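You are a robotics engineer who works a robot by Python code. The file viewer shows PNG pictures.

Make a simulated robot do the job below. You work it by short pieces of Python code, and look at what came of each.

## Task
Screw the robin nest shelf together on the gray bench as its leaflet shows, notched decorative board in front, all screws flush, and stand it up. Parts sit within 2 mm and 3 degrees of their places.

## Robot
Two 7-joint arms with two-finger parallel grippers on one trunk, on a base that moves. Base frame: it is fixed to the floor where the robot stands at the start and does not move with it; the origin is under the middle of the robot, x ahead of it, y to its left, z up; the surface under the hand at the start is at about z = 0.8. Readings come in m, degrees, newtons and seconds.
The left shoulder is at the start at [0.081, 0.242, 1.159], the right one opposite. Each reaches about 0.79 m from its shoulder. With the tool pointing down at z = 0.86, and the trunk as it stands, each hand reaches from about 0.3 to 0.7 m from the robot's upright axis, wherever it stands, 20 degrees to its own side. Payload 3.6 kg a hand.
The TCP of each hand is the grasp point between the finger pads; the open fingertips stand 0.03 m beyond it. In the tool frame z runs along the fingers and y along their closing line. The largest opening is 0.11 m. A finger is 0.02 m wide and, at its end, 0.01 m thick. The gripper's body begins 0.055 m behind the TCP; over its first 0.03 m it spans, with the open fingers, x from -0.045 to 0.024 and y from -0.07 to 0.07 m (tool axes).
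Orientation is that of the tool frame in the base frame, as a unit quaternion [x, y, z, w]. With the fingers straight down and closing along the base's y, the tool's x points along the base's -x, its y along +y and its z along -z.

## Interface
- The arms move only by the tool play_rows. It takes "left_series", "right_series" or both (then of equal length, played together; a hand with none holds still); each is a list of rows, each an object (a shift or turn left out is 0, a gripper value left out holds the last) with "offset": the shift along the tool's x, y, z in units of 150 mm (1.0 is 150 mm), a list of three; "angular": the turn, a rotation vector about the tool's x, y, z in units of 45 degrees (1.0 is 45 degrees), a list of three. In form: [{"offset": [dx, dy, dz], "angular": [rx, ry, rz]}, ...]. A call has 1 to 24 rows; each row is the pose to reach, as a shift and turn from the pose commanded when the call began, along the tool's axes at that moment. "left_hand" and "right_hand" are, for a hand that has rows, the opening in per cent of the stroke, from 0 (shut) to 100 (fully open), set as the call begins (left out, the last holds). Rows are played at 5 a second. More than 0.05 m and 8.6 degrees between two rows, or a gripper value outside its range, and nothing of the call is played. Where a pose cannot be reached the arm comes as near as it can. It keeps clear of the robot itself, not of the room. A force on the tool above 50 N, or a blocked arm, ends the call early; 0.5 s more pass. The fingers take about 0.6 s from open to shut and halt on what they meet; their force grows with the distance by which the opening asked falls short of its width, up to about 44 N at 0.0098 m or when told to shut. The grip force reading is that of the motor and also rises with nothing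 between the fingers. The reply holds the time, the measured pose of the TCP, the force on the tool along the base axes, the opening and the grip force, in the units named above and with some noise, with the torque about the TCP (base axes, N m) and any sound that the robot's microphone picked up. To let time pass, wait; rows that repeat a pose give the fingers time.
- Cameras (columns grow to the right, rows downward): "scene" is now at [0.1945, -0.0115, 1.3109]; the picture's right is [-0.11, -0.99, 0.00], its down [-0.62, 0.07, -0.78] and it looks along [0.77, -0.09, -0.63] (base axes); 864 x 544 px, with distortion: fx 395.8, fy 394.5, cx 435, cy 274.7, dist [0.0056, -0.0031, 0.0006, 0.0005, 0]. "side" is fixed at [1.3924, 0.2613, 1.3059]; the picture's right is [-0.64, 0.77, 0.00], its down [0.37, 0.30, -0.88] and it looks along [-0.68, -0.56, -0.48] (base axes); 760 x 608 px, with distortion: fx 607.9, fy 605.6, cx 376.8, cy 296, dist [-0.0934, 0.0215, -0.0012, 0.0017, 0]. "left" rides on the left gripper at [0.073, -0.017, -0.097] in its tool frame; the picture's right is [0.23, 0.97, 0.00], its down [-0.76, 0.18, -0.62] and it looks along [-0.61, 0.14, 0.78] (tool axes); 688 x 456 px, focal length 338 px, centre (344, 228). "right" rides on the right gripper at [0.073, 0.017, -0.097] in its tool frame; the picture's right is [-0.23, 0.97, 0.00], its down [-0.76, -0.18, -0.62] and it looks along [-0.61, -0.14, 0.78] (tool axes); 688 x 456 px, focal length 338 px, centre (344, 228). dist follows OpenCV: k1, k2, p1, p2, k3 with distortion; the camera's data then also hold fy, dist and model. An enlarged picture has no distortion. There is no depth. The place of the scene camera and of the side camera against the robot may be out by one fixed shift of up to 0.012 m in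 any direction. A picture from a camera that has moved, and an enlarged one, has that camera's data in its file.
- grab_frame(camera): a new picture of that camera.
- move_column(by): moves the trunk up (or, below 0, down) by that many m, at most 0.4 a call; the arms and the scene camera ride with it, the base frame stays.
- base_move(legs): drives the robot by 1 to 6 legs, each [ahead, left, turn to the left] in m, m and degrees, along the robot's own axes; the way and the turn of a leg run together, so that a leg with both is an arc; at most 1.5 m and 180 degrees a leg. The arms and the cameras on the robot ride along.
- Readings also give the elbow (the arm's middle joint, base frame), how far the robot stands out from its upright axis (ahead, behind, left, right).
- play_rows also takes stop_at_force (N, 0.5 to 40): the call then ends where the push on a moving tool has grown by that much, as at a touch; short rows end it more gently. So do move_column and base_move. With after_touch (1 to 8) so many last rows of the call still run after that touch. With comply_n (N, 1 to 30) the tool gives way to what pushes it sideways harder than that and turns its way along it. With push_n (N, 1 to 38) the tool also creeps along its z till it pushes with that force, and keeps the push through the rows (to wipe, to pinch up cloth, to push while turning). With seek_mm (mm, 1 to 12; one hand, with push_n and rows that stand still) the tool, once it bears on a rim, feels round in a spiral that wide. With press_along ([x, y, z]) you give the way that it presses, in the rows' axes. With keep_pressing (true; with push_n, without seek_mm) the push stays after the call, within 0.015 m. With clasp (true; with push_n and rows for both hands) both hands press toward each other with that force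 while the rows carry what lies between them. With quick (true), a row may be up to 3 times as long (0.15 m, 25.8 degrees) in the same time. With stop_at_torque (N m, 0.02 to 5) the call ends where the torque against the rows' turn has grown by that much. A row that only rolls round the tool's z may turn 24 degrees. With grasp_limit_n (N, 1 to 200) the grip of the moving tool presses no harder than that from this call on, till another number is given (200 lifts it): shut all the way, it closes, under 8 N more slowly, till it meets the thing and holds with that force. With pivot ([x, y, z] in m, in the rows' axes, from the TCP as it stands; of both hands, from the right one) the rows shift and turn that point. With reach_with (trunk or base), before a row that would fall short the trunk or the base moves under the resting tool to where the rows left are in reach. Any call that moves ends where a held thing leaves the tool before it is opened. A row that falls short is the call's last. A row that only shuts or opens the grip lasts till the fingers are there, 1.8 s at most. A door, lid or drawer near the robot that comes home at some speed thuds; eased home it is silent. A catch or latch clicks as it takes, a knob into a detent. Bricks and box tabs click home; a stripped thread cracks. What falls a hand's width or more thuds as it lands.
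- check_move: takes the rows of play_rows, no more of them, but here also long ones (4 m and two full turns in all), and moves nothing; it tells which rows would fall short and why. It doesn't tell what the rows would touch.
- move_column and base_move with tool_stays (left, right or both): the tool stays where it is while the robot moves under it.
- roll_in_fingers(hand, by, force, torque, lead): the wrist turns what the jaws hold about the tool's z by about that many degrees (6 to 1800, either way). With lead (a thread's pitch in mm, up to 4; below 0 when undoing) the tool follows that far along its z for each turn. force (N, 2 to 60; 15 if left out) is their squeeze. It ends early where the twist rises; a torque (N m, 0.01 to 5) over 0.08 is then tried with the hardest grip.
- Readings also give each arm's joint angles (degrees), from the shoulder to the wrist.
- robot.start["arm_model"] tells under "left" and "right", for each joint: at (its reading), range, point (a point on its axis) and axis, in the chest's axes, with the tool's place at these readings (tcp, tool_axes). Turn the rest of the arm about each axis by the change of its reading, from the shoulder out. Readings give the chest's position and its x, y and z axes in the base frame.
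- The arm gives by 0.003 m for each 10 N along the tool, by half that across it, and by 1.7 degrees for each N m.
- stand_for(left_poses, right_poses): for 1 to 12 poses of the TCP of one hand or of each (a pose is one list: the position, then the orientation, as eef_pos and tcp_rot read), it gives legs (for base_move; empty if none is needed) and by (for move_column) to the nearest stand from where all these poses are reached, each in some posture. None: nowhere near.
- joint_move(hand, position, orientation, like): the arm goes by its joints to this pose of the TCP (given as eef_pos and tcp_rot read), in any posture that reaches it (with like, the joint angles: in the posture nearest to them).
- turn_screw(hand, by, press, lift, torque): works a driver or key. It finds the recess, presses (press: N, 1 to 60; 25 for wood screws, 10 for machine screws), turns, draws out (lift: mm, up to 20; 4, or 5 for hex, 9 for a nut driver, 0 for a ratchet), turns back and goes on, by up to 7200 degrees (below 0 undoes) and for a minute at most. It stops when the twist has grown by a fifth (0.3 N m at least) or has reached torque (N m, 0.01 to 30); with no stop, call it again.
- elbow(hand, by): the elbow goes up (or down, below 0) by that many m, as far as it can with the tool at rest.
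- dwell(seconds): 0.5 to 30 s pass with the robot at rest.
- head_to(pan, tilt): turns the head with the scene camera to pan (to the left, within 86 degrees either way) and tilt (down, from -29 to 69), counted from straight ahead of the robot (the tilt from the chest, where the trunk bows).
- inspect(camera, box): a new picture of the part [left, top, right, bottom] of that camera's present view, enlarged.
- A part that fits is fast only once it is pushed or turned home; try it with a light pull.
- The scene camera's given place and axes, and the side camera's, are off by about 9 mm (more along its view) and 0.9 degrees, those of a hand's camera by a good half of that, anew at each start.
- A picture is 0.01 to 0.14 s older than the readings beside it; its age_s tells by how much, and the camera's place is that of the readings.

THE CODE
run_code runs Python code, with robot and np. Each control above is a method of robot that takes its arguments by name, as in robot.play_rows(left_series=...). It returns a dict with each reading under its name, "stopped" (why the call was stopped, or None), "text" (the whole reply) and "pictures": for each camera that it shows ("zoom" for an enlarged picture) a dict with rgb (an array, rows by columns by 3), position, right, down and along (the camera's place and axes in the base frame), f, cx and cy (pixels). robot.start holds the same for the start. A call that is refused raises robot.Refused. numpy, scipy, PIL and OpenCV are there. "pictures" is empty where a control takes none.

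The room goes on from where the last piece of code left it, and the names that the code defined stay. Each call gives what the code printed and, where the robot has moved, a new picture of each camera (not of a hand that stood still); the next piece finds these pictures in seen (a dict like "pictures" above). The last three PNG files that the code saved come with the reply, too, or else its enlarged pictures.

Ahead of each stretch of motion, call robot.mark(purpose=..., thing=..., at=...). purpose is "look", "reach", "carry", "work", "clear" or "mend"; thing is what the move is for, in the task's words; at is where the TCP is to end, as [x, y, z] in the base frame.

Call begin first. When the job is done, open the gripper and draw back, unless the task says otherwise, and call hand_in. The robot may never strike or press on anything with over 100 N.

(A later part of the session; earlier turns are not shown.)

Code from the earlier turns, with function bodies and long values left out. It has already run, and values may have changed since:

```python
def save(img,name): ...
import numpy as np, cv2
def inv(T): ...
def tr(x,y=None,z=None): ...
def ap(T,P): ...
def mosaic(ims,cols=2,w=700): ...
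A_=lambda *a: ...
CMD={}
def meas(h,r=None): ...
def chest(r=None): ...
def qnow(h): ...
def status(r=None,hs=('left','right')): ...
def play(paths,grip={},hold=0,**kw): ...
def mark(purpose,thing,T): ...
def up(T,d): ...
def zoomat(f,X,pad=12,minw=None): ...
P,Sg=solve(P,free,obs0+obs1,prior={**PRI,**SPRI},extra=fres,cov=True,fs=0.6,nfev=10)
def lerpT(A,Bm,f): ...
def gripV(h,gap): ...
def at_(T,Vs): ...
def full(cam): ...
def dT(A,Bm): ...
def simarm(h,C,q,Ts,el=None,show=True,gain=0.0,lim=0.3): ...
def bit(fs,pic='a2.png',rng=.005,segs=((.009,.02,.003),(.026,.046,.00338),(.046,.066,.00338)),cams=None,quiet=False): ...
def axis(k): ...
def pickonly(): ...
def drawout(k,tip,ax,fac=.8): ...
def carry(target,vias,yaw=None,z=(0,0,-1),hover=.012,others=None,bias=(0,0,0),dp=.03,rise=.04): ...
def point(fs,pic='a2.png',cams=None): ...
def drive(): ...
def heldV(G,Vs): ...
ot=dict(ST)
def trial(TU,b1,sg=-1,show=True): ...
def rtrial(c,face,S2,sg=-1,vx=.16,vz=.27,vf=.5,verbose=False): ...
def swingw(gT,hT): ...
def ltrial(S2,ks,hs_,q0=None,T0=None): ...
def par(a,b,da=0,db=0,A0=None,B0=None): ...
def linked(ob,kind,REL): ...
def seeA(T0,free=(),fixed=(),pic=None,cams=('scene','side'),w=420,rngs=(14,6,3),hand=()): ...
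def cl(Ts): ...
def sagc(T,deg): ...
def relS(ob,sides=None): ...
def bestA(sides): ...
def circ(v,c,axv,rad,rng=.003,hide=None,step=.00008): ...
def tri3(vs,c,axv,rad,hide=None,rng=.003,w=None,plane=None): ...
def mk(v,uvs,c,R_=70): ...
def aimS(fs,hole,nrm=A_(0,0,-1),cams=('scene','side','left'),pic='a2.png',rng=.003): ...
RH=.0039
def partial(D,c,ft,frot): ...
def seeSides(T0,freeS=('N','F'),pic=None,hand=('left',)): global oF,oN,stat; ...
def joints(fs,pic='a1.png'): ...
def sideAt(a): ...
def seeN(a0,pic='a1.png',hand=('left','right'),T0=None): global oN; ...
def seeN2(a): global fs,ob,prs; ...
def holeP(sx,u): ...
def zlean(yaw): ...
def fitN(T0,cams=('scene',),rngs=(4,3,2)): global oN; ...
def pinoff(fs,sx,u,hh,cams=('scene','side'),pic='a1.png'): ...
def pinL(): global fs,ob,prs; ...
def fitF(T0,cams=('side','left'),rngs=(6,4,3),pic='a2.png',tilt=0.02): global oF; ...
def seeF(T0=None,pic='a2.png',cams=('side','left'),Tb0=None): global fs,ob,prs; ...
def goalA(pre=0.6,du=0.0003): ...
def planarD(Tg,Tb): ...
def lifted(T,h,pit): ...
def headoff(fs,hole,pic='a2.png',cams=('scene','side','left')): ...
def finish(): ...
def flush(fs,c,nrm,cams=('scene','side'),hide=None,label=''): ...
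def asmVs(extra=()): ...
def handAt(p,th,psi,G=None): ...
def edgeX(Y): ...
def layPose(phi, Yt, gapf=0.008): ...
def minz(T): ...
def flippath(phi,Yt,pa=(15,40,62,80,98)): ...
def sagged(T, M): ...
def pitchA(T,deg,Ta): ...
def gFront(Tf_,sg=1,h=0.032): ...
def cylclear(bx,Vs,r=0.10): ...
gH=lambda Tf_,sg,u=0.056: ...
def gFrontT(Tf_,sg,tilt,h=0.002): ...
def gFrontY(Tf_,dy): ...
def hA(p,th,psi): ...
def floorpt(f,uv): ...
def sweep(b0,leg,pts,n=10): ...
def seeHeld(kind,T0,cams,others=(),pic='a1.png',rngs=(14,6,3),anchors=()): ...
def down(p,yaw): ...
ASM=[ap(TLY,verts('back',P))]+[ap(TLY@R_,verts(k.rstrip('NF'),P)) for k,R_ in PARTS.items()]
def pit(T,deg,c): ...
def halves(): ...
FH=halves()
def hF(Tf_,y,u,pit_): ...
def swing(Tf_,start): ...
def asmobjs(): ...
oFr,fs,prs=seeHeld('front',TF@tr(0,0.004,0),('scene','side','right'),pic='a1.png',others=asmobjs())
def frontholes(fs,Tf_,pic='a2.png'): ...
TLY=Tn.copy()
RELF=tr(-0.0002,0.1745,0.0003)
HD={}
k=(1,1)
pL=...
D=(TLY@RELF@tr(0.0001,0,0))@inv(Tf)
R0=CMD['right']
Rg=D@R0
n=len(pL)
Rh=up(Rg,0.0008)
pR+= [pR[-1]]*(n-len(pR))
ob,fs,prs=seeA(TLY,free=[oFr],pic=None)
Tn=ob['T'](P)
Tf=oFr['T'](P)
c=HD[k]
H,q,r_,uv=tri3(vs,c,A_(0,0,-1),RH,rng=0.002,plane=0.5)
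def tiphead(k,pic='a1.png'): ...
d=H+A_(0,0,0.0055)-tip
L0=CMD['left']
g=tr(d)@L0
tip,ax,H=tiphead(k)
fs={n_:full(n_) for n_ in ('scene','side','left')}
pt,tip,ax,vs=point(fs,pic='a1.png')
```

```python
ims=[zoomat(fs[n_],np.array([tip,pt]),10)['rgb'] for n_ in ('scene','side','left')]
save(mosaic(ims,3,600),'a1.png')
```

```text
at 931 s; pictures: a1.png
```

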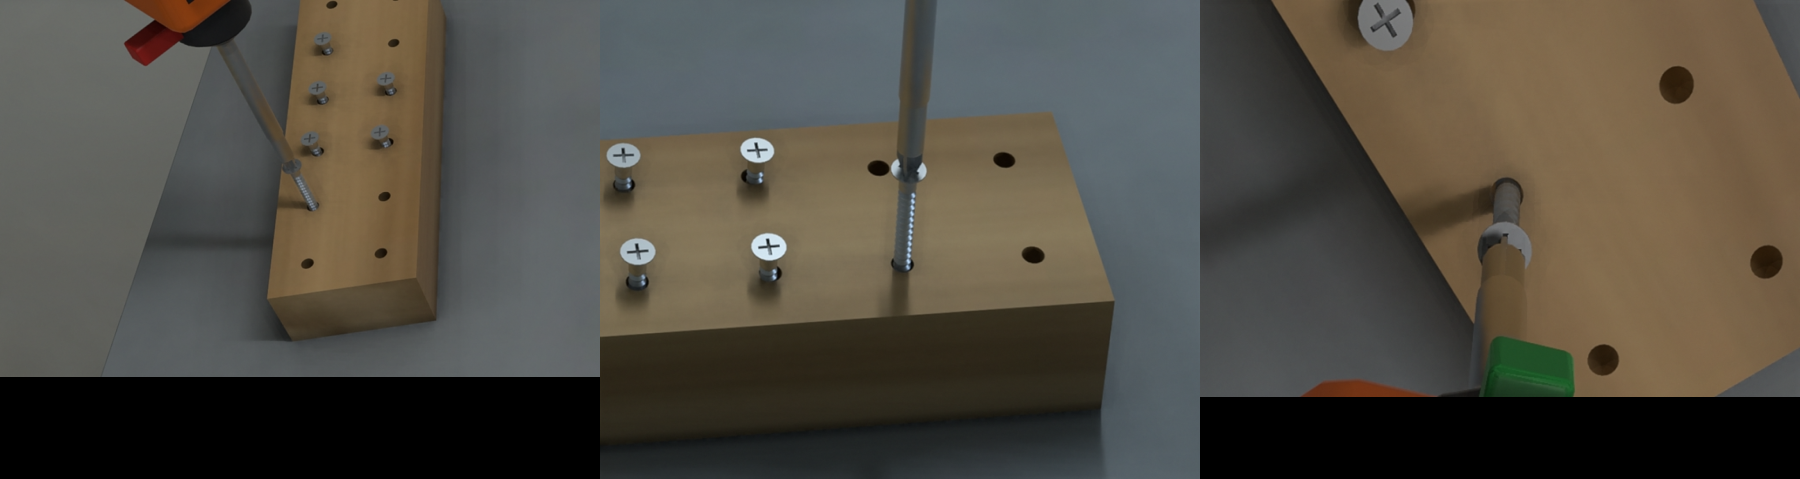

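```python
drawout(k,tip,ax,fac=0.6)
fs={n_:full(n_) for n_ in ('scene','side','left')}
pt,tip,ax,vs=point(fs,pic='a1.png')
TL=meas('left'); print('tip in tool',ap(inv(TL),tip)*1000, 'ax in tool',TL[:3,:3].T@ax)
ob,fs2,prs=seeA(TLY,free=[oFr],pic=None)
Tn=ob['T'](P); print(dT(Tn,TLY)); Tf=oFr['T'](P); print(inv(Tn)@Tf)
HF=frontholes(fs2,Tf)
```

```text
centre by [-0.28 -1.39  0.  ]
  tip [0.6068 0.7983 0.8896] vs cmd [-0.42  3.85  1.39] axis [ 0.008  0.008 -1.   ]
  screw ['scene 1.30 q1.5', 'side 0.30 q3.5', 'left -0.50 q3.0']
tip in tool [ -1.2536  -3.2228 168.    ] ax in tool [ 0.0077 -0.0151  1.    ]
sc:442/0.36 sc:450/0.46 sc:447/0.37 sc:363/0.46 sc:411/0.62 si:397/0.32 si:675/0.36 si:717/0.29 si:455/0.59 si:601/0.58
  shot175_scene [-3.5 -0.8  0.4  0.1  3.6 -2.9] +- [0.2 0.2 0.1 0.3 0.3 0.2]
  back_136 [ 0.62  1.29  0.69  0.26 -1.38  0.46] +- [0.05 0.12 0.06 0.13 0.14 0.14]
  front_133 [ 0.44  0.77 -2.93  0.68 -4.3  -0.62] +- [0.05 0.13 0.05 0.23 0.38 0.27]
dp [0.59 1.35 0.88] mm, dr [ 0.02 -0.08  0.03] deg
[[ 1.     -0.0001 -0.0004  0.0006]
 [ 0.0001  1.     -0.0023  0.1746]
 [ 0.0004  0.0023  1.      0.0004]
 [ 0.      0.      0.      1.    ]]
1 ['sc 2.7', 'si 1.7'] [ 0.    0.15 -0.11 -0.06 -0.07] asm [ 54.4174 192.8101   8.1841] front [54.8317 17.3521  8.5756] vs pilot [-0.6045 18.7699 -0.7838]
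-1 ['sc 2.7', 'si 3.5'] [ 0.01 -0.01  0.01  0.04 -0.06] asm [-55.6103 192.7356   8.1409] front [-55.1961  17.3261   8.5243] vs pilot [-0.7831 18.5807 -1.0573]
at 933 s; pictures: scene, left, side, a2.png
```

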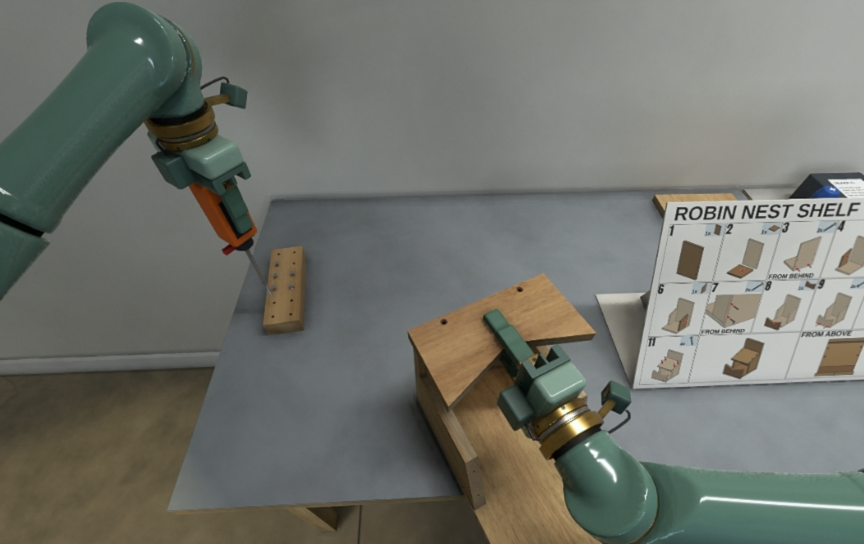

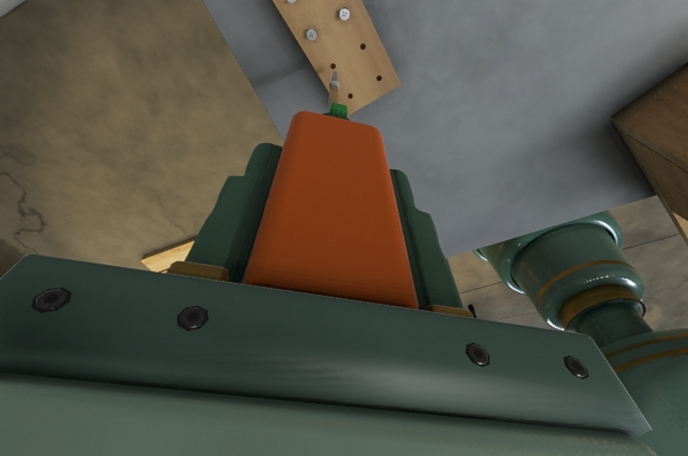

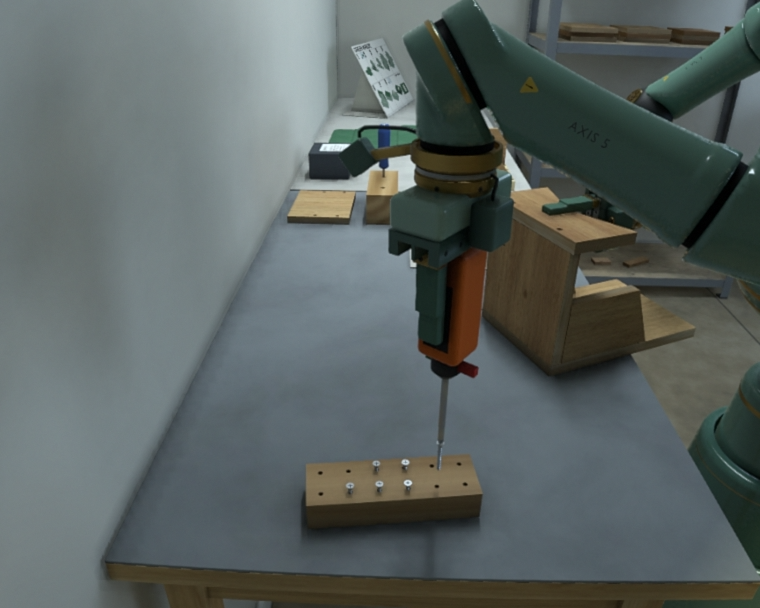

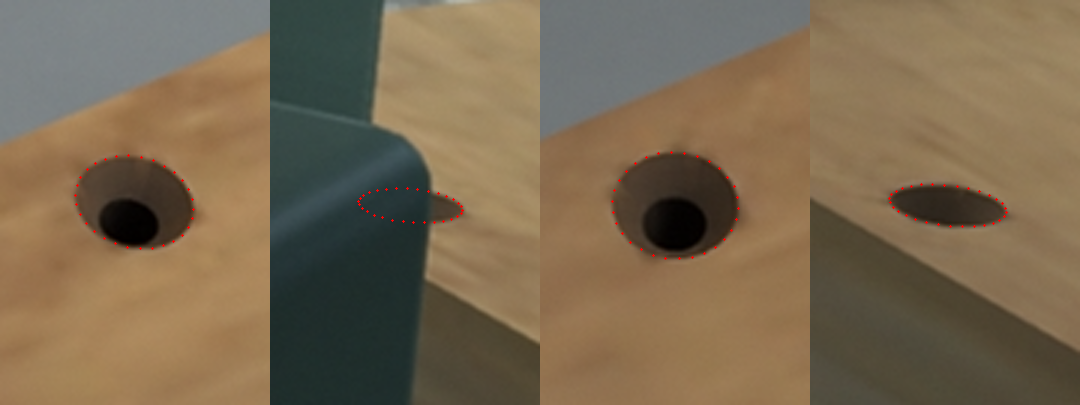

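```python
hole=HF[-1]-A_(0.0003,0.0006,0.0004)
othL={'R':at_(CMD['right'],gripV('right',0.017)),'front':[ap(Tf,V) for V in FH],'floor':[ASM[1]],'blk':ot['blk']}
pL=carry(hole,[A_(0.59,0.77,1.0),A_(0.525,0.65,1.095),A_(0.455,0.53,1.09)],yaw=20,z=zlean(20)*0.5+A_(0,0,-0.5),hover=0.007,others=othL,bias=(0.0015,-0.001,0),rise=0.03)
qb,_=simarm('left',chest(),qnow('left'),pL)
R0=CMD['right']; Rg=tr(-0.0005*TLY[:3,0])@R0
pR=[lerpT(R0,Rg,0.5)]+[Rg]*(len(pL)-1)
mark('carry','screw',pL[-1])
r=play({'left':pL,'right':pR})
status()
ob,fs,prs=seeA(TLY,free=[oFr],pic=None)
Tn=ob['T'](P); print(dT(Tn,TLY)); Tf=oFr['T'](P); print(inv(Tn)@Tf)
hole=ap(Tf,A_(-0.0551,0.0173,0.0085))
pt,O_,H,ax=aimS(fs,hole); print('pt-hole',(pt-O_)*1000,'ax',ax)
```

```text
clear screw 20 {'R': '42@19', 'front': '10@19', 'floor': '18@19', 'blk': '16@0'}
clear  20 {'R': '52@19', 'front': '44@19', 'floor': '60@19', 'blk': '58@0'}
L err 0.000 end [117, 20, -94, 100, 147, -109, -37] min [62, 20, -95, 82, 118, -142, -127] max [122, 49, -42, 100, 154, -108, -37] elbow [0.41 0.8  1.4 ] wrist [0.45 0.51 1.41]
 L p=[0.4434 0.5094 1.2196] z=[-0.005 -0.004 -1.   ] x=[ 0.94   0.34  -0.006] F=[ 0.2  0.3 -2.9] M=[0.02 0.01 0.  ] gap=0.0417 gf=43.4 q=[112, 20, -89, 100, 146, -115, -32] err=[-0.5  0.3  1.6] mm 0.17 deg
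 R p=[0.423  0.4383 1.0009] z=[0.907 0.42  0.   ] x=[ 0.42  -0.907  0.002] F=[ 0.2  0.5 -1.5] M=[ 0.01  0.02 -0.02] gap=0.0172 gf=43.9 q=[46, 39, -100, 118, -44, -67, 34] err=[-0.3 -1.2 -0.5] mm 0.33 deg
sc:428/0.36 sc:461/0.47 sc:445/0.37 sc:360/0.45 sc:429/0.68 si:490/0.28 si:684/0.29 si:794/0.25 si:477/0.64 si:626/0.51
  shot177_scene [-2.8 -0.6  0.7 -0.4  4.3 -2.5] +- [0.2 0.2 0.1 0.3 0.3 0.2]
  back_137 [ 0.19  0.42  0.26  0.3  -1.04 -0.1 ] +- [0.04 0.1  0.05 0.12 0.13 0.14]
  front_133 [ 0.07 -0.37 -3.29  0.74 -3.41 -1.4 ] +- [0.04 0.1  0.05 0.22 0.36 0.25]
dp [0.18 0.4  0.41] mm, dr [ 0.02 -0.06 -0.01] deg
[[ 1.      0.0001 -0.0006  0.0008]
 [-0.0001  1.     -0.0018  0.1747]
 [ 0.0006  0.0018  1.      0.0005]
 [ 0.      0.      0.      1.    ]]
  tip [0.4437 0.5109 1.0516] vs cmd [-1.26  1.74  1.58] axis [ 0.006 -0.004 -1.   ]
  head ['sc 2.5', 'si 2.0', 'le 4.5'] [ 0.14  0.08  0.11 -0.13  0.07  0.63] vs shaft [-0.06 -0.08 -0.98] 
  hole ['sc 2.6', 'si 3.1', 'le 3.0'] [ 0.12  0.02  0.16 -0.05 -0.03  0.54 -0.03] vs model [-0.13 -0.08  0.06]
pt-hole [0.8062 1.4141 7.532 ] ax [ 0.0075 -0.0016 -1.    ]
at 938 s; pictures: scene, left, side, a2.png
```

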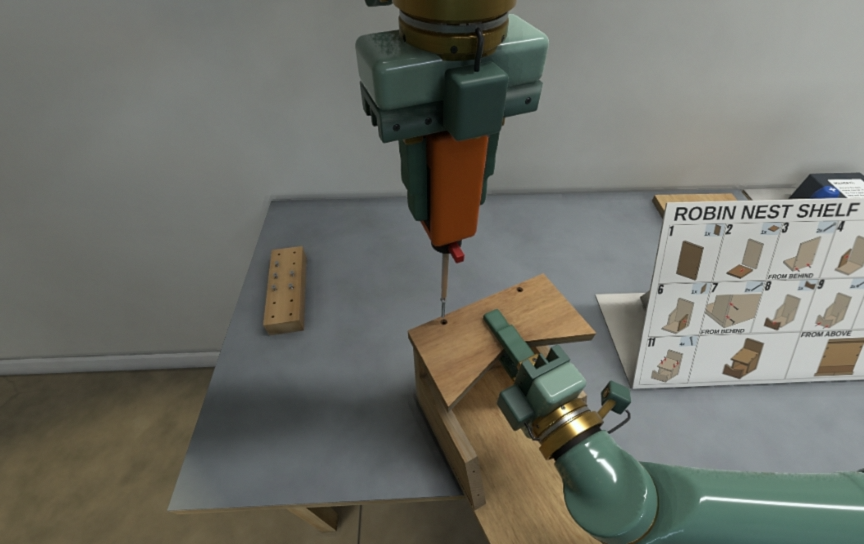

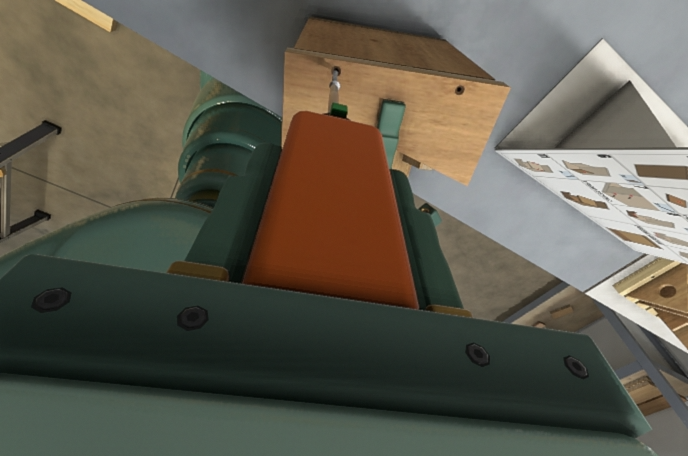

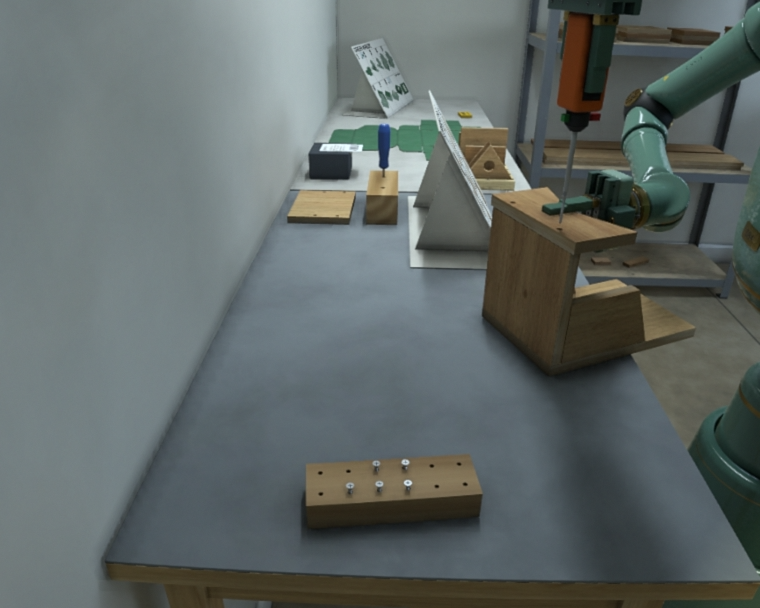

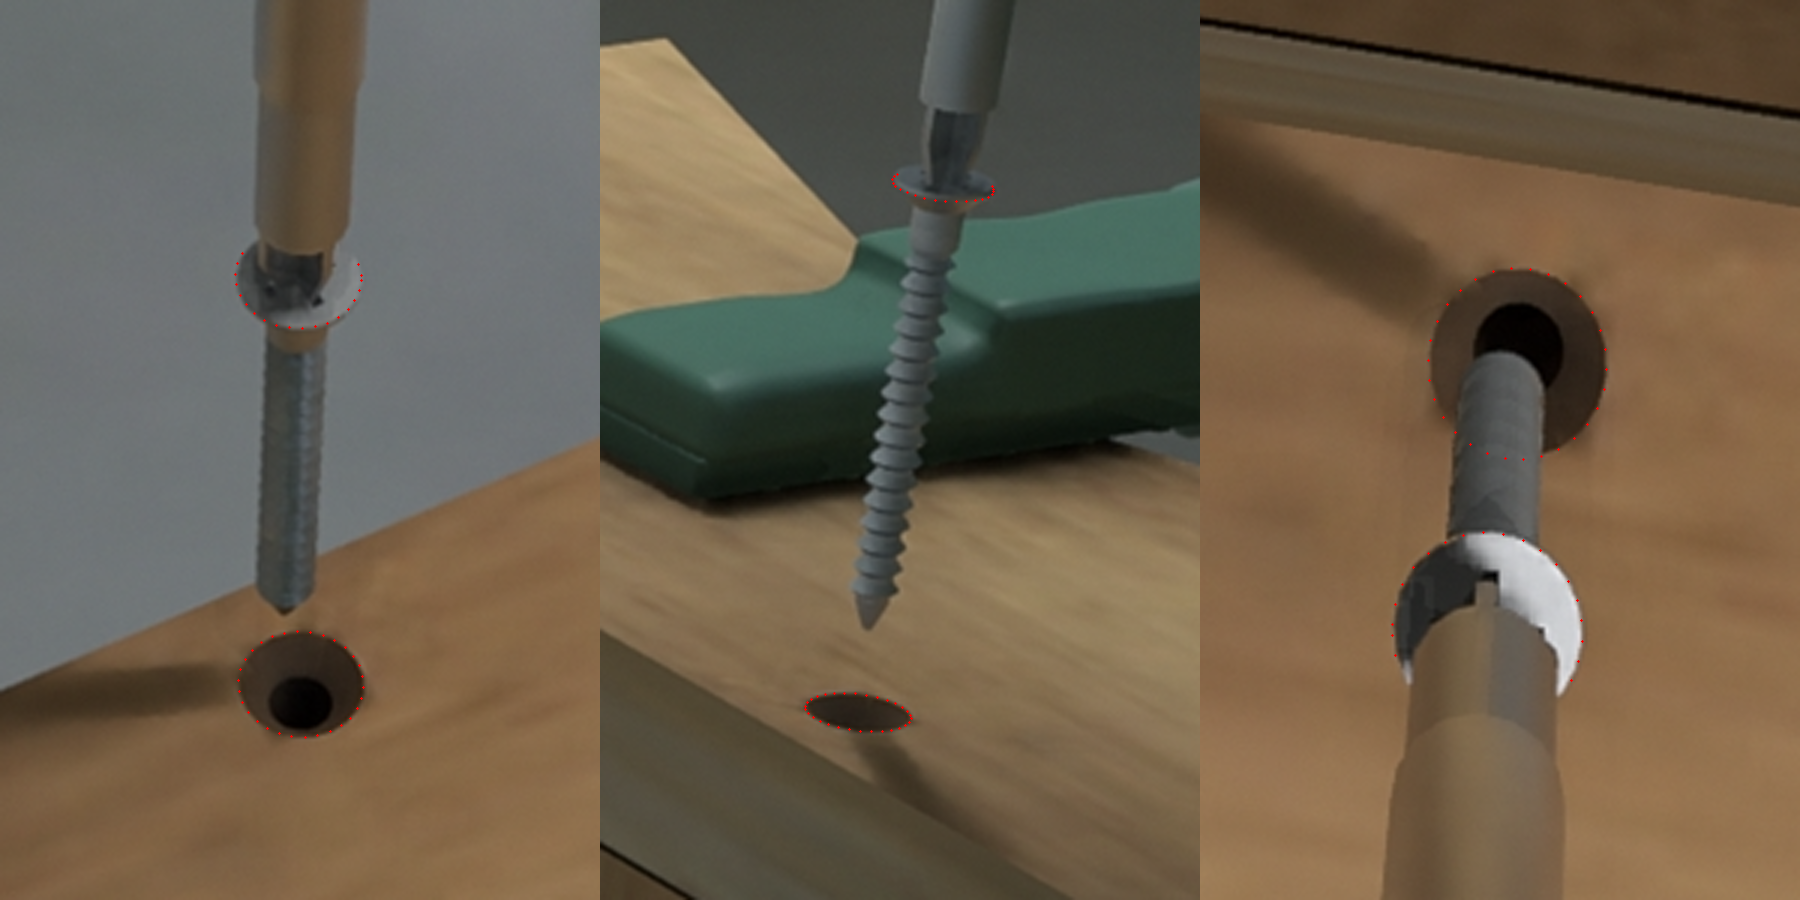

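```python
xs=TLY[:3,0]
d=(O_-0.0009*xs)+A_(0,0,0.002)-pt
L0=CMD['left']; g=tr(d)@L0
R0=CMD['right']; Rg=tr(-0.0009*xs)@R0
mark('carry','screw',g)
r=play({'left':[lerpT(L0,g,0.5),lerpT(L0,g,0.85),g],'right':[lerpT(R0,Rg,0.6),Rg,Rg]})
status()
ob,fs,prs=seeA(TLY,free=[oFr],pic=None)
Tn=ob['T'](P); print(dT(Tn,TLY)); Tf=oFr['T'](P); print(inv(Tn)@Tf)
hole=ap(Tf,A_(-0.0551,0.0173,0.0085))
pt,O_,H,ax=aimS(fs,hole); print('pt-hole',(pt-O_)*1000,'ax',ax)
```

```text
L p=[0.442  0.5077 1.2144] z=[-0.005 -0.004 -1.   ] x=[ 0.94   0.34  -0.006] F=[ 0.   0.9 -3. ] M=[0.01 0.03 0.03] gap=0.0417 gf=43.8 q=[112, 20, -89, 101, 146, -114, -32] err=[-0.7 -0.8  1.9] mm 0.17 deg
 R p=[0.422  0.4405 1.0003] z=[0.907 0.42  0.   ] x=[ 0.42  -0.907  0.002] F=[ 0.5 -0.5 -0.3] M=[0.02 0.05 0.01] gap=0.0172 gf=44.2 q=[46, 38, -100, 118, -44, -67, 34] err=[-0.8  0.2 -1.1] mm 0.33 deg
sc:441/0.36 sc:459/0.48 sc:447/0.38 sc:367/0.44 sc:427/0.70 si:489/0.22 si:685/0.16 si:795/0.18 si:476/0.47 si:628/0.42
  shot179_scene [-2.1 -0.3  0.7 -0.7  4.1 -2.4] +- [0.2 0.2 0.1 0.3 0.3 0.2]
  back_138 [-0.07 -0.2  -0.15  0.34  0.77  0.6 ] +- [0.03 0.1  0.05 0.12 0.12 0.13]
  front_133 [-1.77  0.28 -3.68  0.42 -2.87 -1.48] +- [0.04 0.1  0.04 0.22 0.35 0.24]
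dp [-0.09 -0.12 -0.23] mm, dr [0.02 0.04 0.03] deg
[[ 1.     -0.0007 -0.0014 -0.001 ]
 [ 0.0007  1.     -0.0028  0.1749]
 [ 0.0014  0.0028  1.      0.0017]
 [ 0.      0.      0.      1.    ]]
  tip [0.4418 0.5095 1.0464] vs cmd [-1.97  0.96  1.92] axis [ 0.007 -0.003 -1.   ]
  head ['sc 2.5', 'si 2.0', 'le 4.6'] [ 0.09  0.    0.39 -0.11 -0.44  0.93] vs shaft [ 0.68 -0.1  -1.78] 
  hole ['sc 2.4', 'si 3.0', 'le 3.0'] [ 0.01  0.08  0.17 -0.06 -0.32  0.49 -0.07] vs model [-0.15  0.07  0.14]
pt-hole [ 1.5174 -0.7842  1.885 ] ax [ 0.0078 -0.0014 -1.    ]
at 938 s; pictures: scene, left, side, a2.png
```

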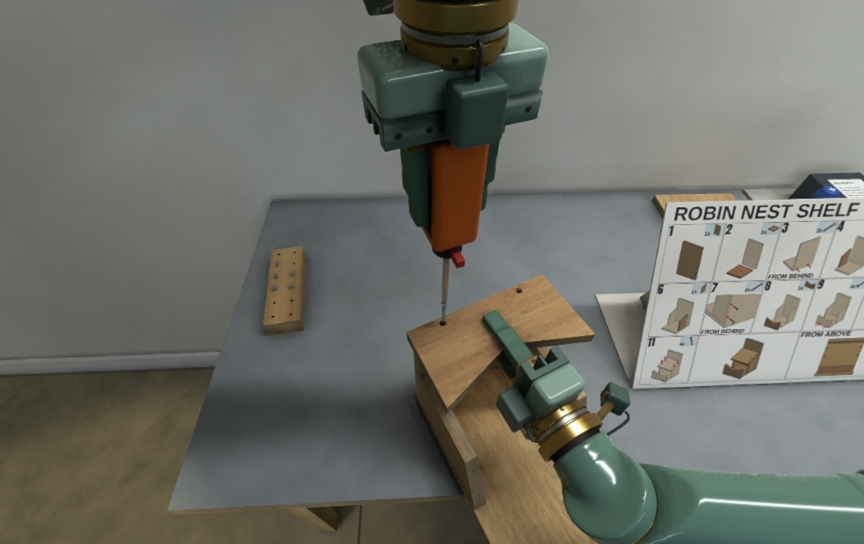

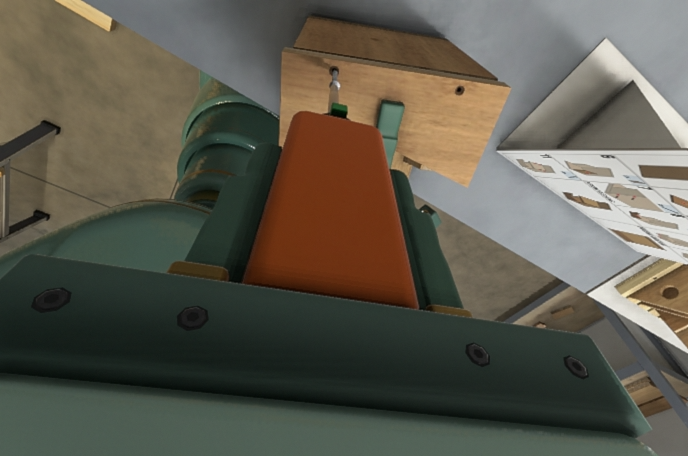

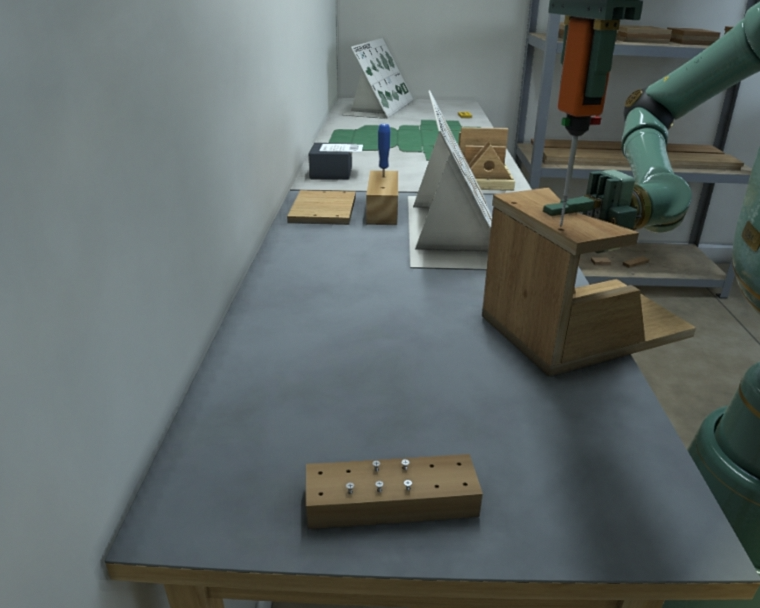

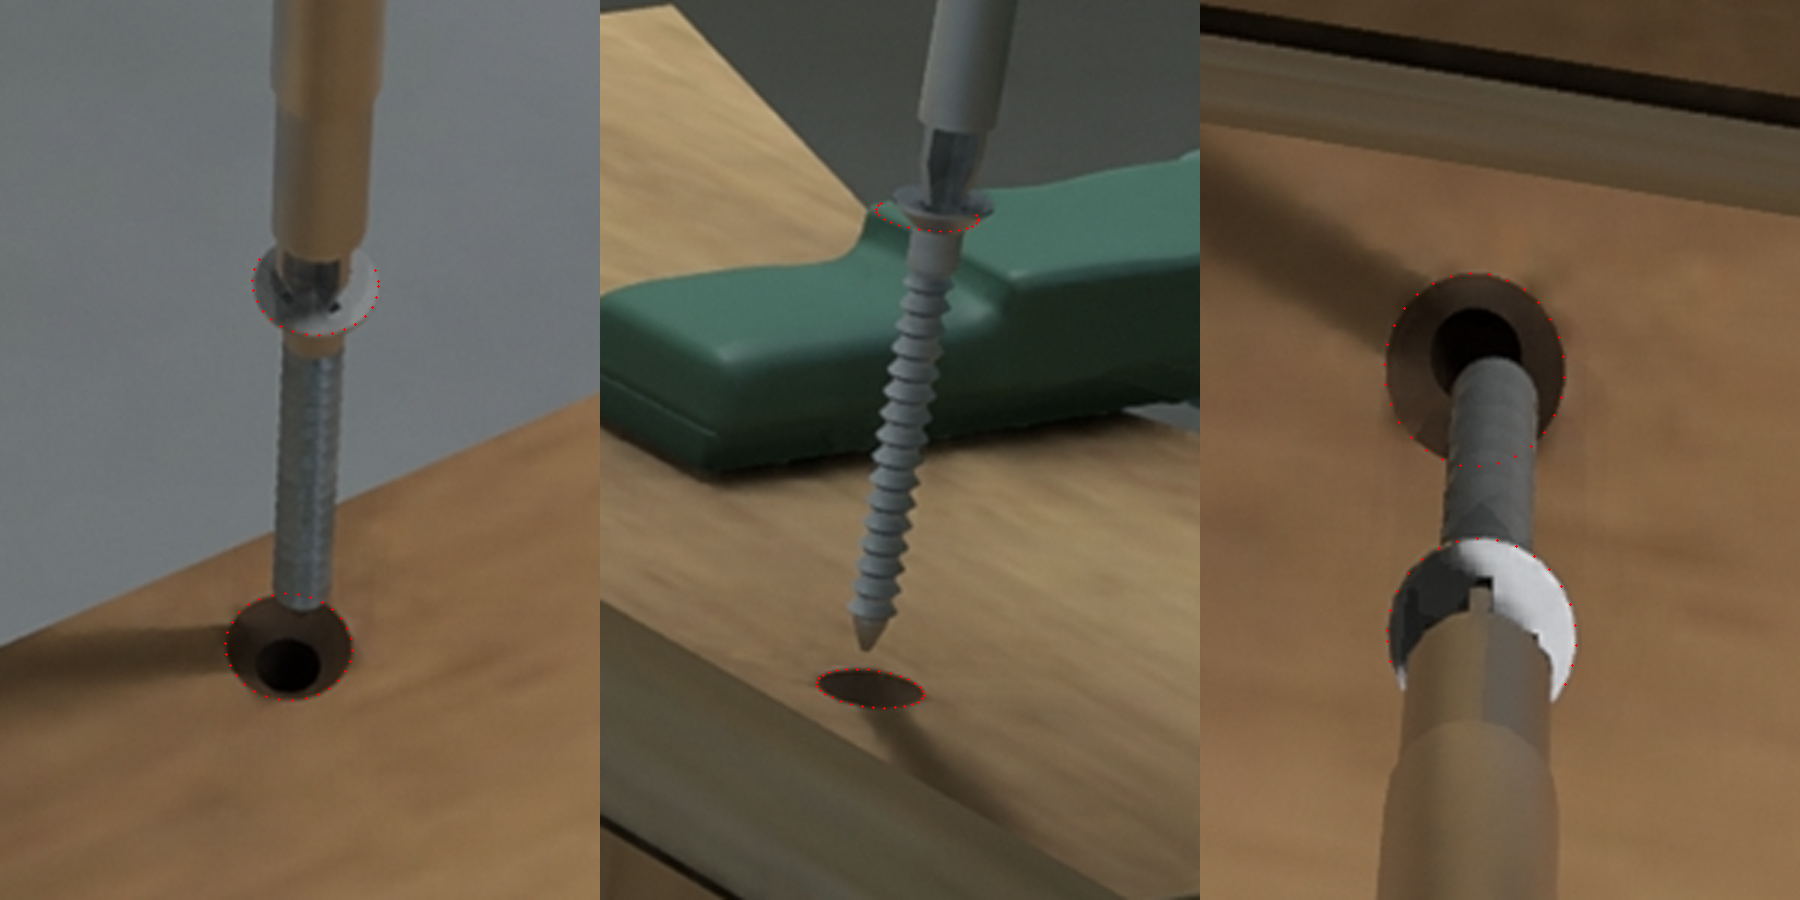

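```python
def relF(pic=None):
    global ob,fs,prs,Tn,Tf
    ob,fs,prs=seeA(TLY,free=[oFr],pic=pic)
    Tn=ob['T'](P); Tf=oFr['T'](P); Rl=inv(Tn)@Tf
    print('asm',dT(Tn,TLY),'\n front rel',(Rl[:3,3]*1000).round(2),dT(Rl,RELF))
    return Rl
us=TLY[:3,2]
R0=CMD['right']; Rg=tr(0.0003*xs-0.0012*us)@R0
mark('carry','notched front board',Rg)
r=play({'right':[lerpT(R0,Rg,0.5),Rg,Rg]})
status(hs=['right'])
Rl=relF()
hole=ap(Tf,A_(-0.0551,0.0173,0.0085))
pt,O_,H,ax=aimS(fs,hole); print('pt-hole',(pt-O_)*1000,'ax',ax)
```

```text
R p=[0.4235 0.4406 1.0007] z=[0.907 0.42  0.004] x=[ 0.42  -0.907  0.001] F=[ 0.1  0.9 -1.2] M=[-0.01  0.02 -0.02] gap=0.0172 gf=43.7 q=[46, 38, -100, 118, -44, -67, 34] err=[-0.6  0.1 -0.7] mm 0.48 deg
sc:440/0.38 sc:460/0.47 sc:444/0.37 sc:369/0.45 sc:406/0.70 si:490/0.24 si:687/0.23 si:795/0.21 si:475/0.51 si:632/0.43
  shot179_scene [-2.6 -0.3  0.6 -0.3  4.7 -2.4] +- [0.2 0.2 0.1 0.3 0.3 0.2]
  back_139 [ 0.06  0.11  0.06  0.27 -0.24  0.2 ] +- [0.03 0.1  0.05 0.12 0.12 0.13]
  front_133 [ 0.14  1.38 -3.13  0.59 -3.72 -1.85] +- [0.04 0.1  0.04 0.22 0.35 0.24]
asm dp [0.05 0.14 0.11] mm, dr [ 0.02 -0.01  0.01] deg 
 front rel [ -0.95 175.13  -0.38] dp [-0.75  0.63 -0.68] mm, dr [ 0.16 -0.08  0.02] deg
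  tip [0.4416 0.5097 1.0463] vs cmd [-2.18  1.13  1.82] axis [ 0.006 -0.004 -1.   ]
  head ['sc 2.5', 'si 1.9', 'le 4.8'] [ 0.16 -0.06  0.5  -0.09 -0.41  1.11] vs shaft [ 0.92 -0.18 -2.03] 
  hole ['sc 2.3', 'si 3.0', 'le 3.0'] [ 0.06  0.03  0.21 -0.05 -0.24  0.56 -0.04] vs model [-0.19 -0.02  0.08]
pt-hole [-0.3713 -1.7152  1.0063] ax [ 0.0072 -0.0019 -1.    ]
at 939 s; pictures: scene, side, a2.png
```

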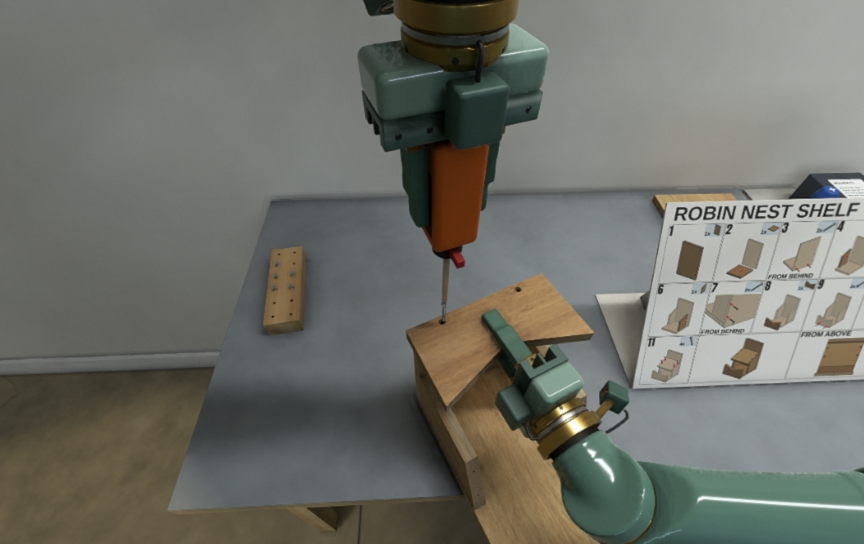

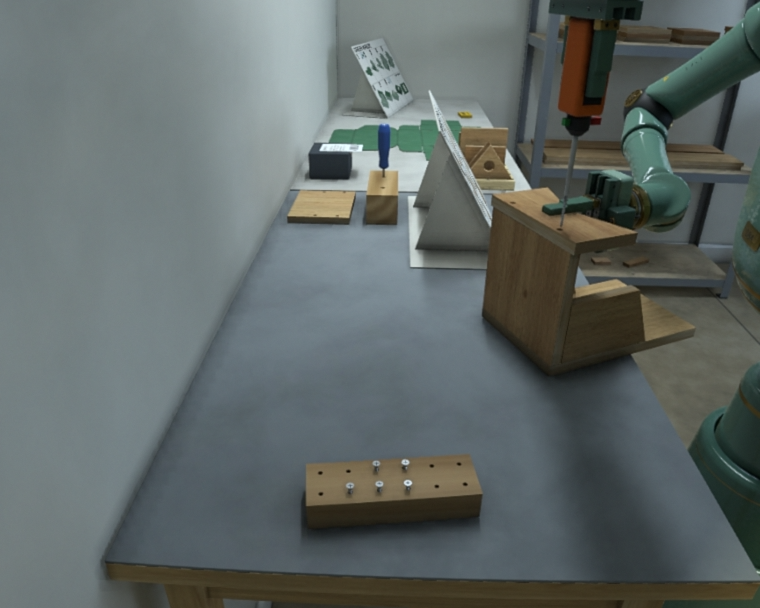

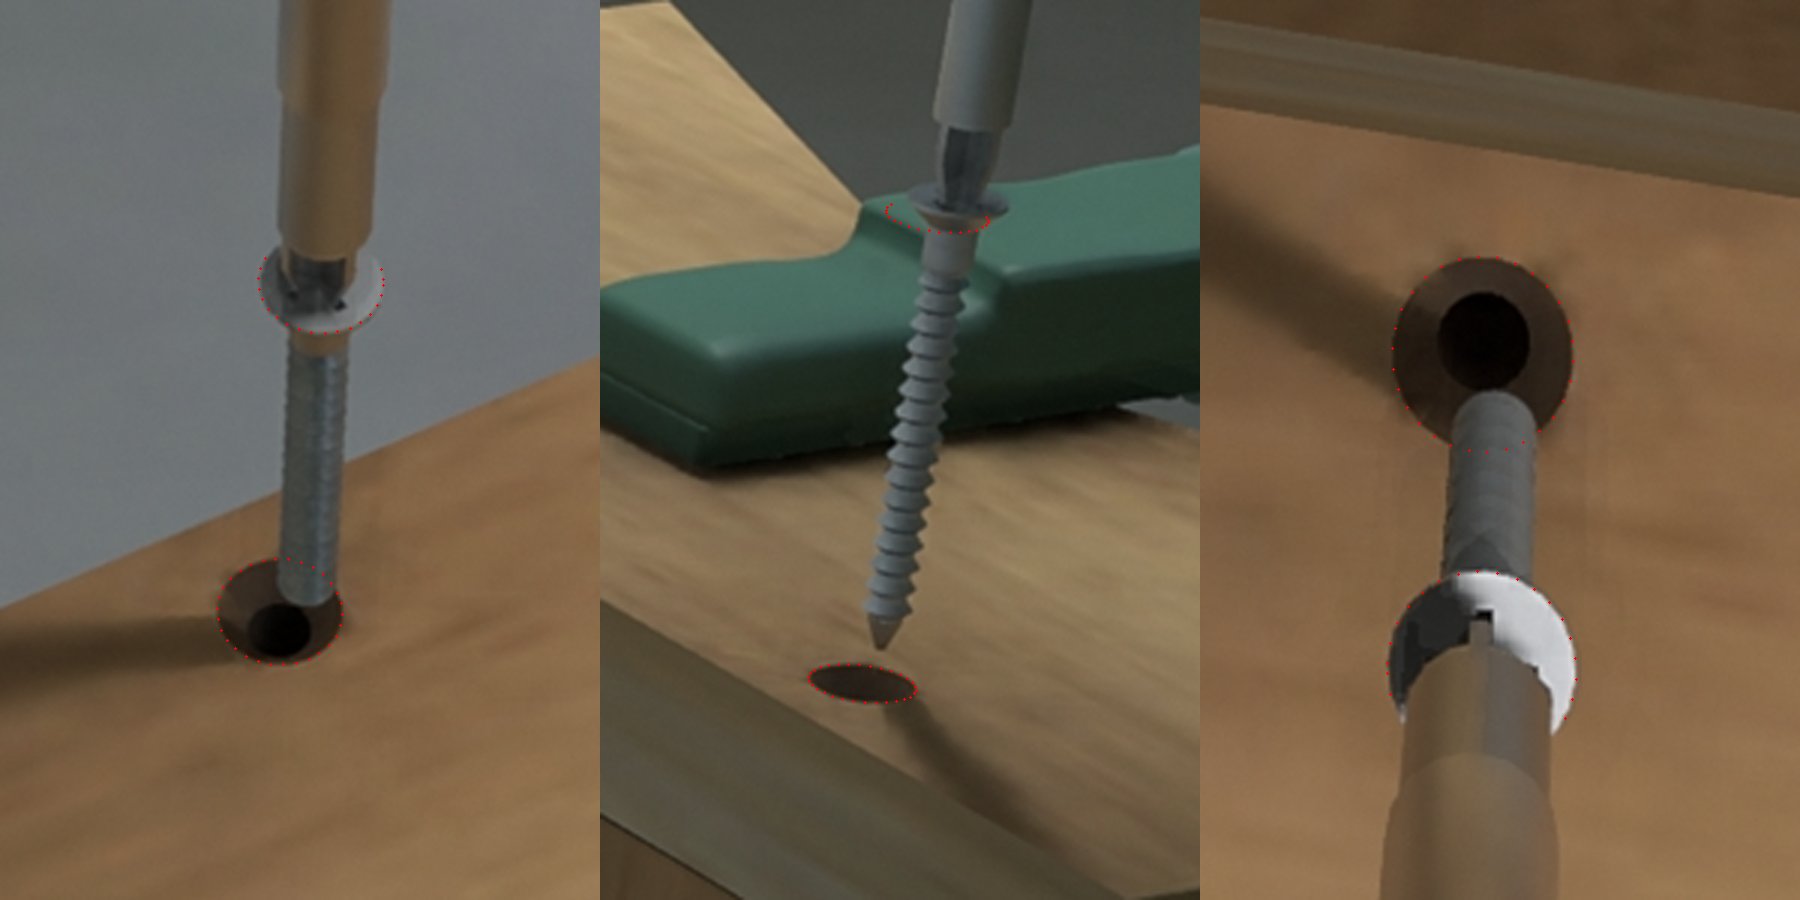

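```python
L0=CMD['left']
e=A_(0.0009,0.0008,0)
pp=[tr(e*min(1,(i+1)/2))@up(L0,-h_) for i,h_ in enumerate([0.0005,0.0015,0.003,0.005,0.0075,0.010,0.0125,0.015,0.0165,0.017])]
mark('carry','screw',pp[-1])
r=play({'left':pp},stop_at_force=4)
status()
Rl=relF()
hole=ap(Tf,A_(-0.0551,0.0173,0.0085))
H,ax=headoff(fs,hole); print(ax)
```

```text
L p=[0.4432 0.51   1.1958] z=[-0.005 -0.004 -1.   ] x=[ 0.941  0.338 -0.006] F=[-0.2 -0.3 -3.1] M=[-0.02  0.03  0.03] gap=0.0417 gf=44.3 q=[110, 20, -90, 102, 143, -113, -32] err=[-0.4  0.7  0.3] mm 0.26 deg
 R p=[0.4234 0.4405 1.0006] z=[0.907 0.42  0.004] x=[ 0.42  -0.907  0.001] F=[-0.2  0.5 -1.3] M=[-0.02  0.02  0.03] gap=0.0172 gf=44.7 q=[46, 38, -100, 118, -44, -67, 34] err=[-0.6  0.  -0.8] mm 0.48 deg
sc:447/0.37 sc:458/0.48 sc:441/0.37 sc:368/0.48 sc:424/0.68 si:491/0.24 si:689/0.22 si:794/0.21 si:479/0.51 si:630/0.44
  shot182_scene [-2.7 -0.2  0.7 -0.   4.8 -2.3] +- [0.2 0.2 0.1 0.3 0.3 0.2]
  back_140 [ 0.06  0.1   0.05  0.31 -0.25  0.21] +- [0.03 0.1  0.05 0.12 0.12 0.13]
  front_133 [ 0.01  1.33 -3.22  0.82 -3.47 -1.83] +- [0.04 0.1  0.04 0.22 0.35 0.24]
asm dp [0.05 0.12 0.1 ] mm, dr [ 0.02 -0.01  0.01] deg 
 front rel [ -0.98 175.03  -0.25] dp [-0.78  0.53 -0.55] mm, dr [ 0.15 -0.08  0.01] deg
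  tip [0.4434 0.5108 1.0278] vs cmd [-1.26  1.52  0.32] axis [ 0.006 -0.004 -1.   ]
  head ['sc 2.4', 'si 2.3', 'le 3.8'] [-0.01  0.07  0.15 -0.09 -0.32  0.44] vs hole [ 0.09 -0.11 22.67]
[ 0.0062 -0.004  -1.    ]
at 941 s; pictures: scene, left, side, a2.png
```

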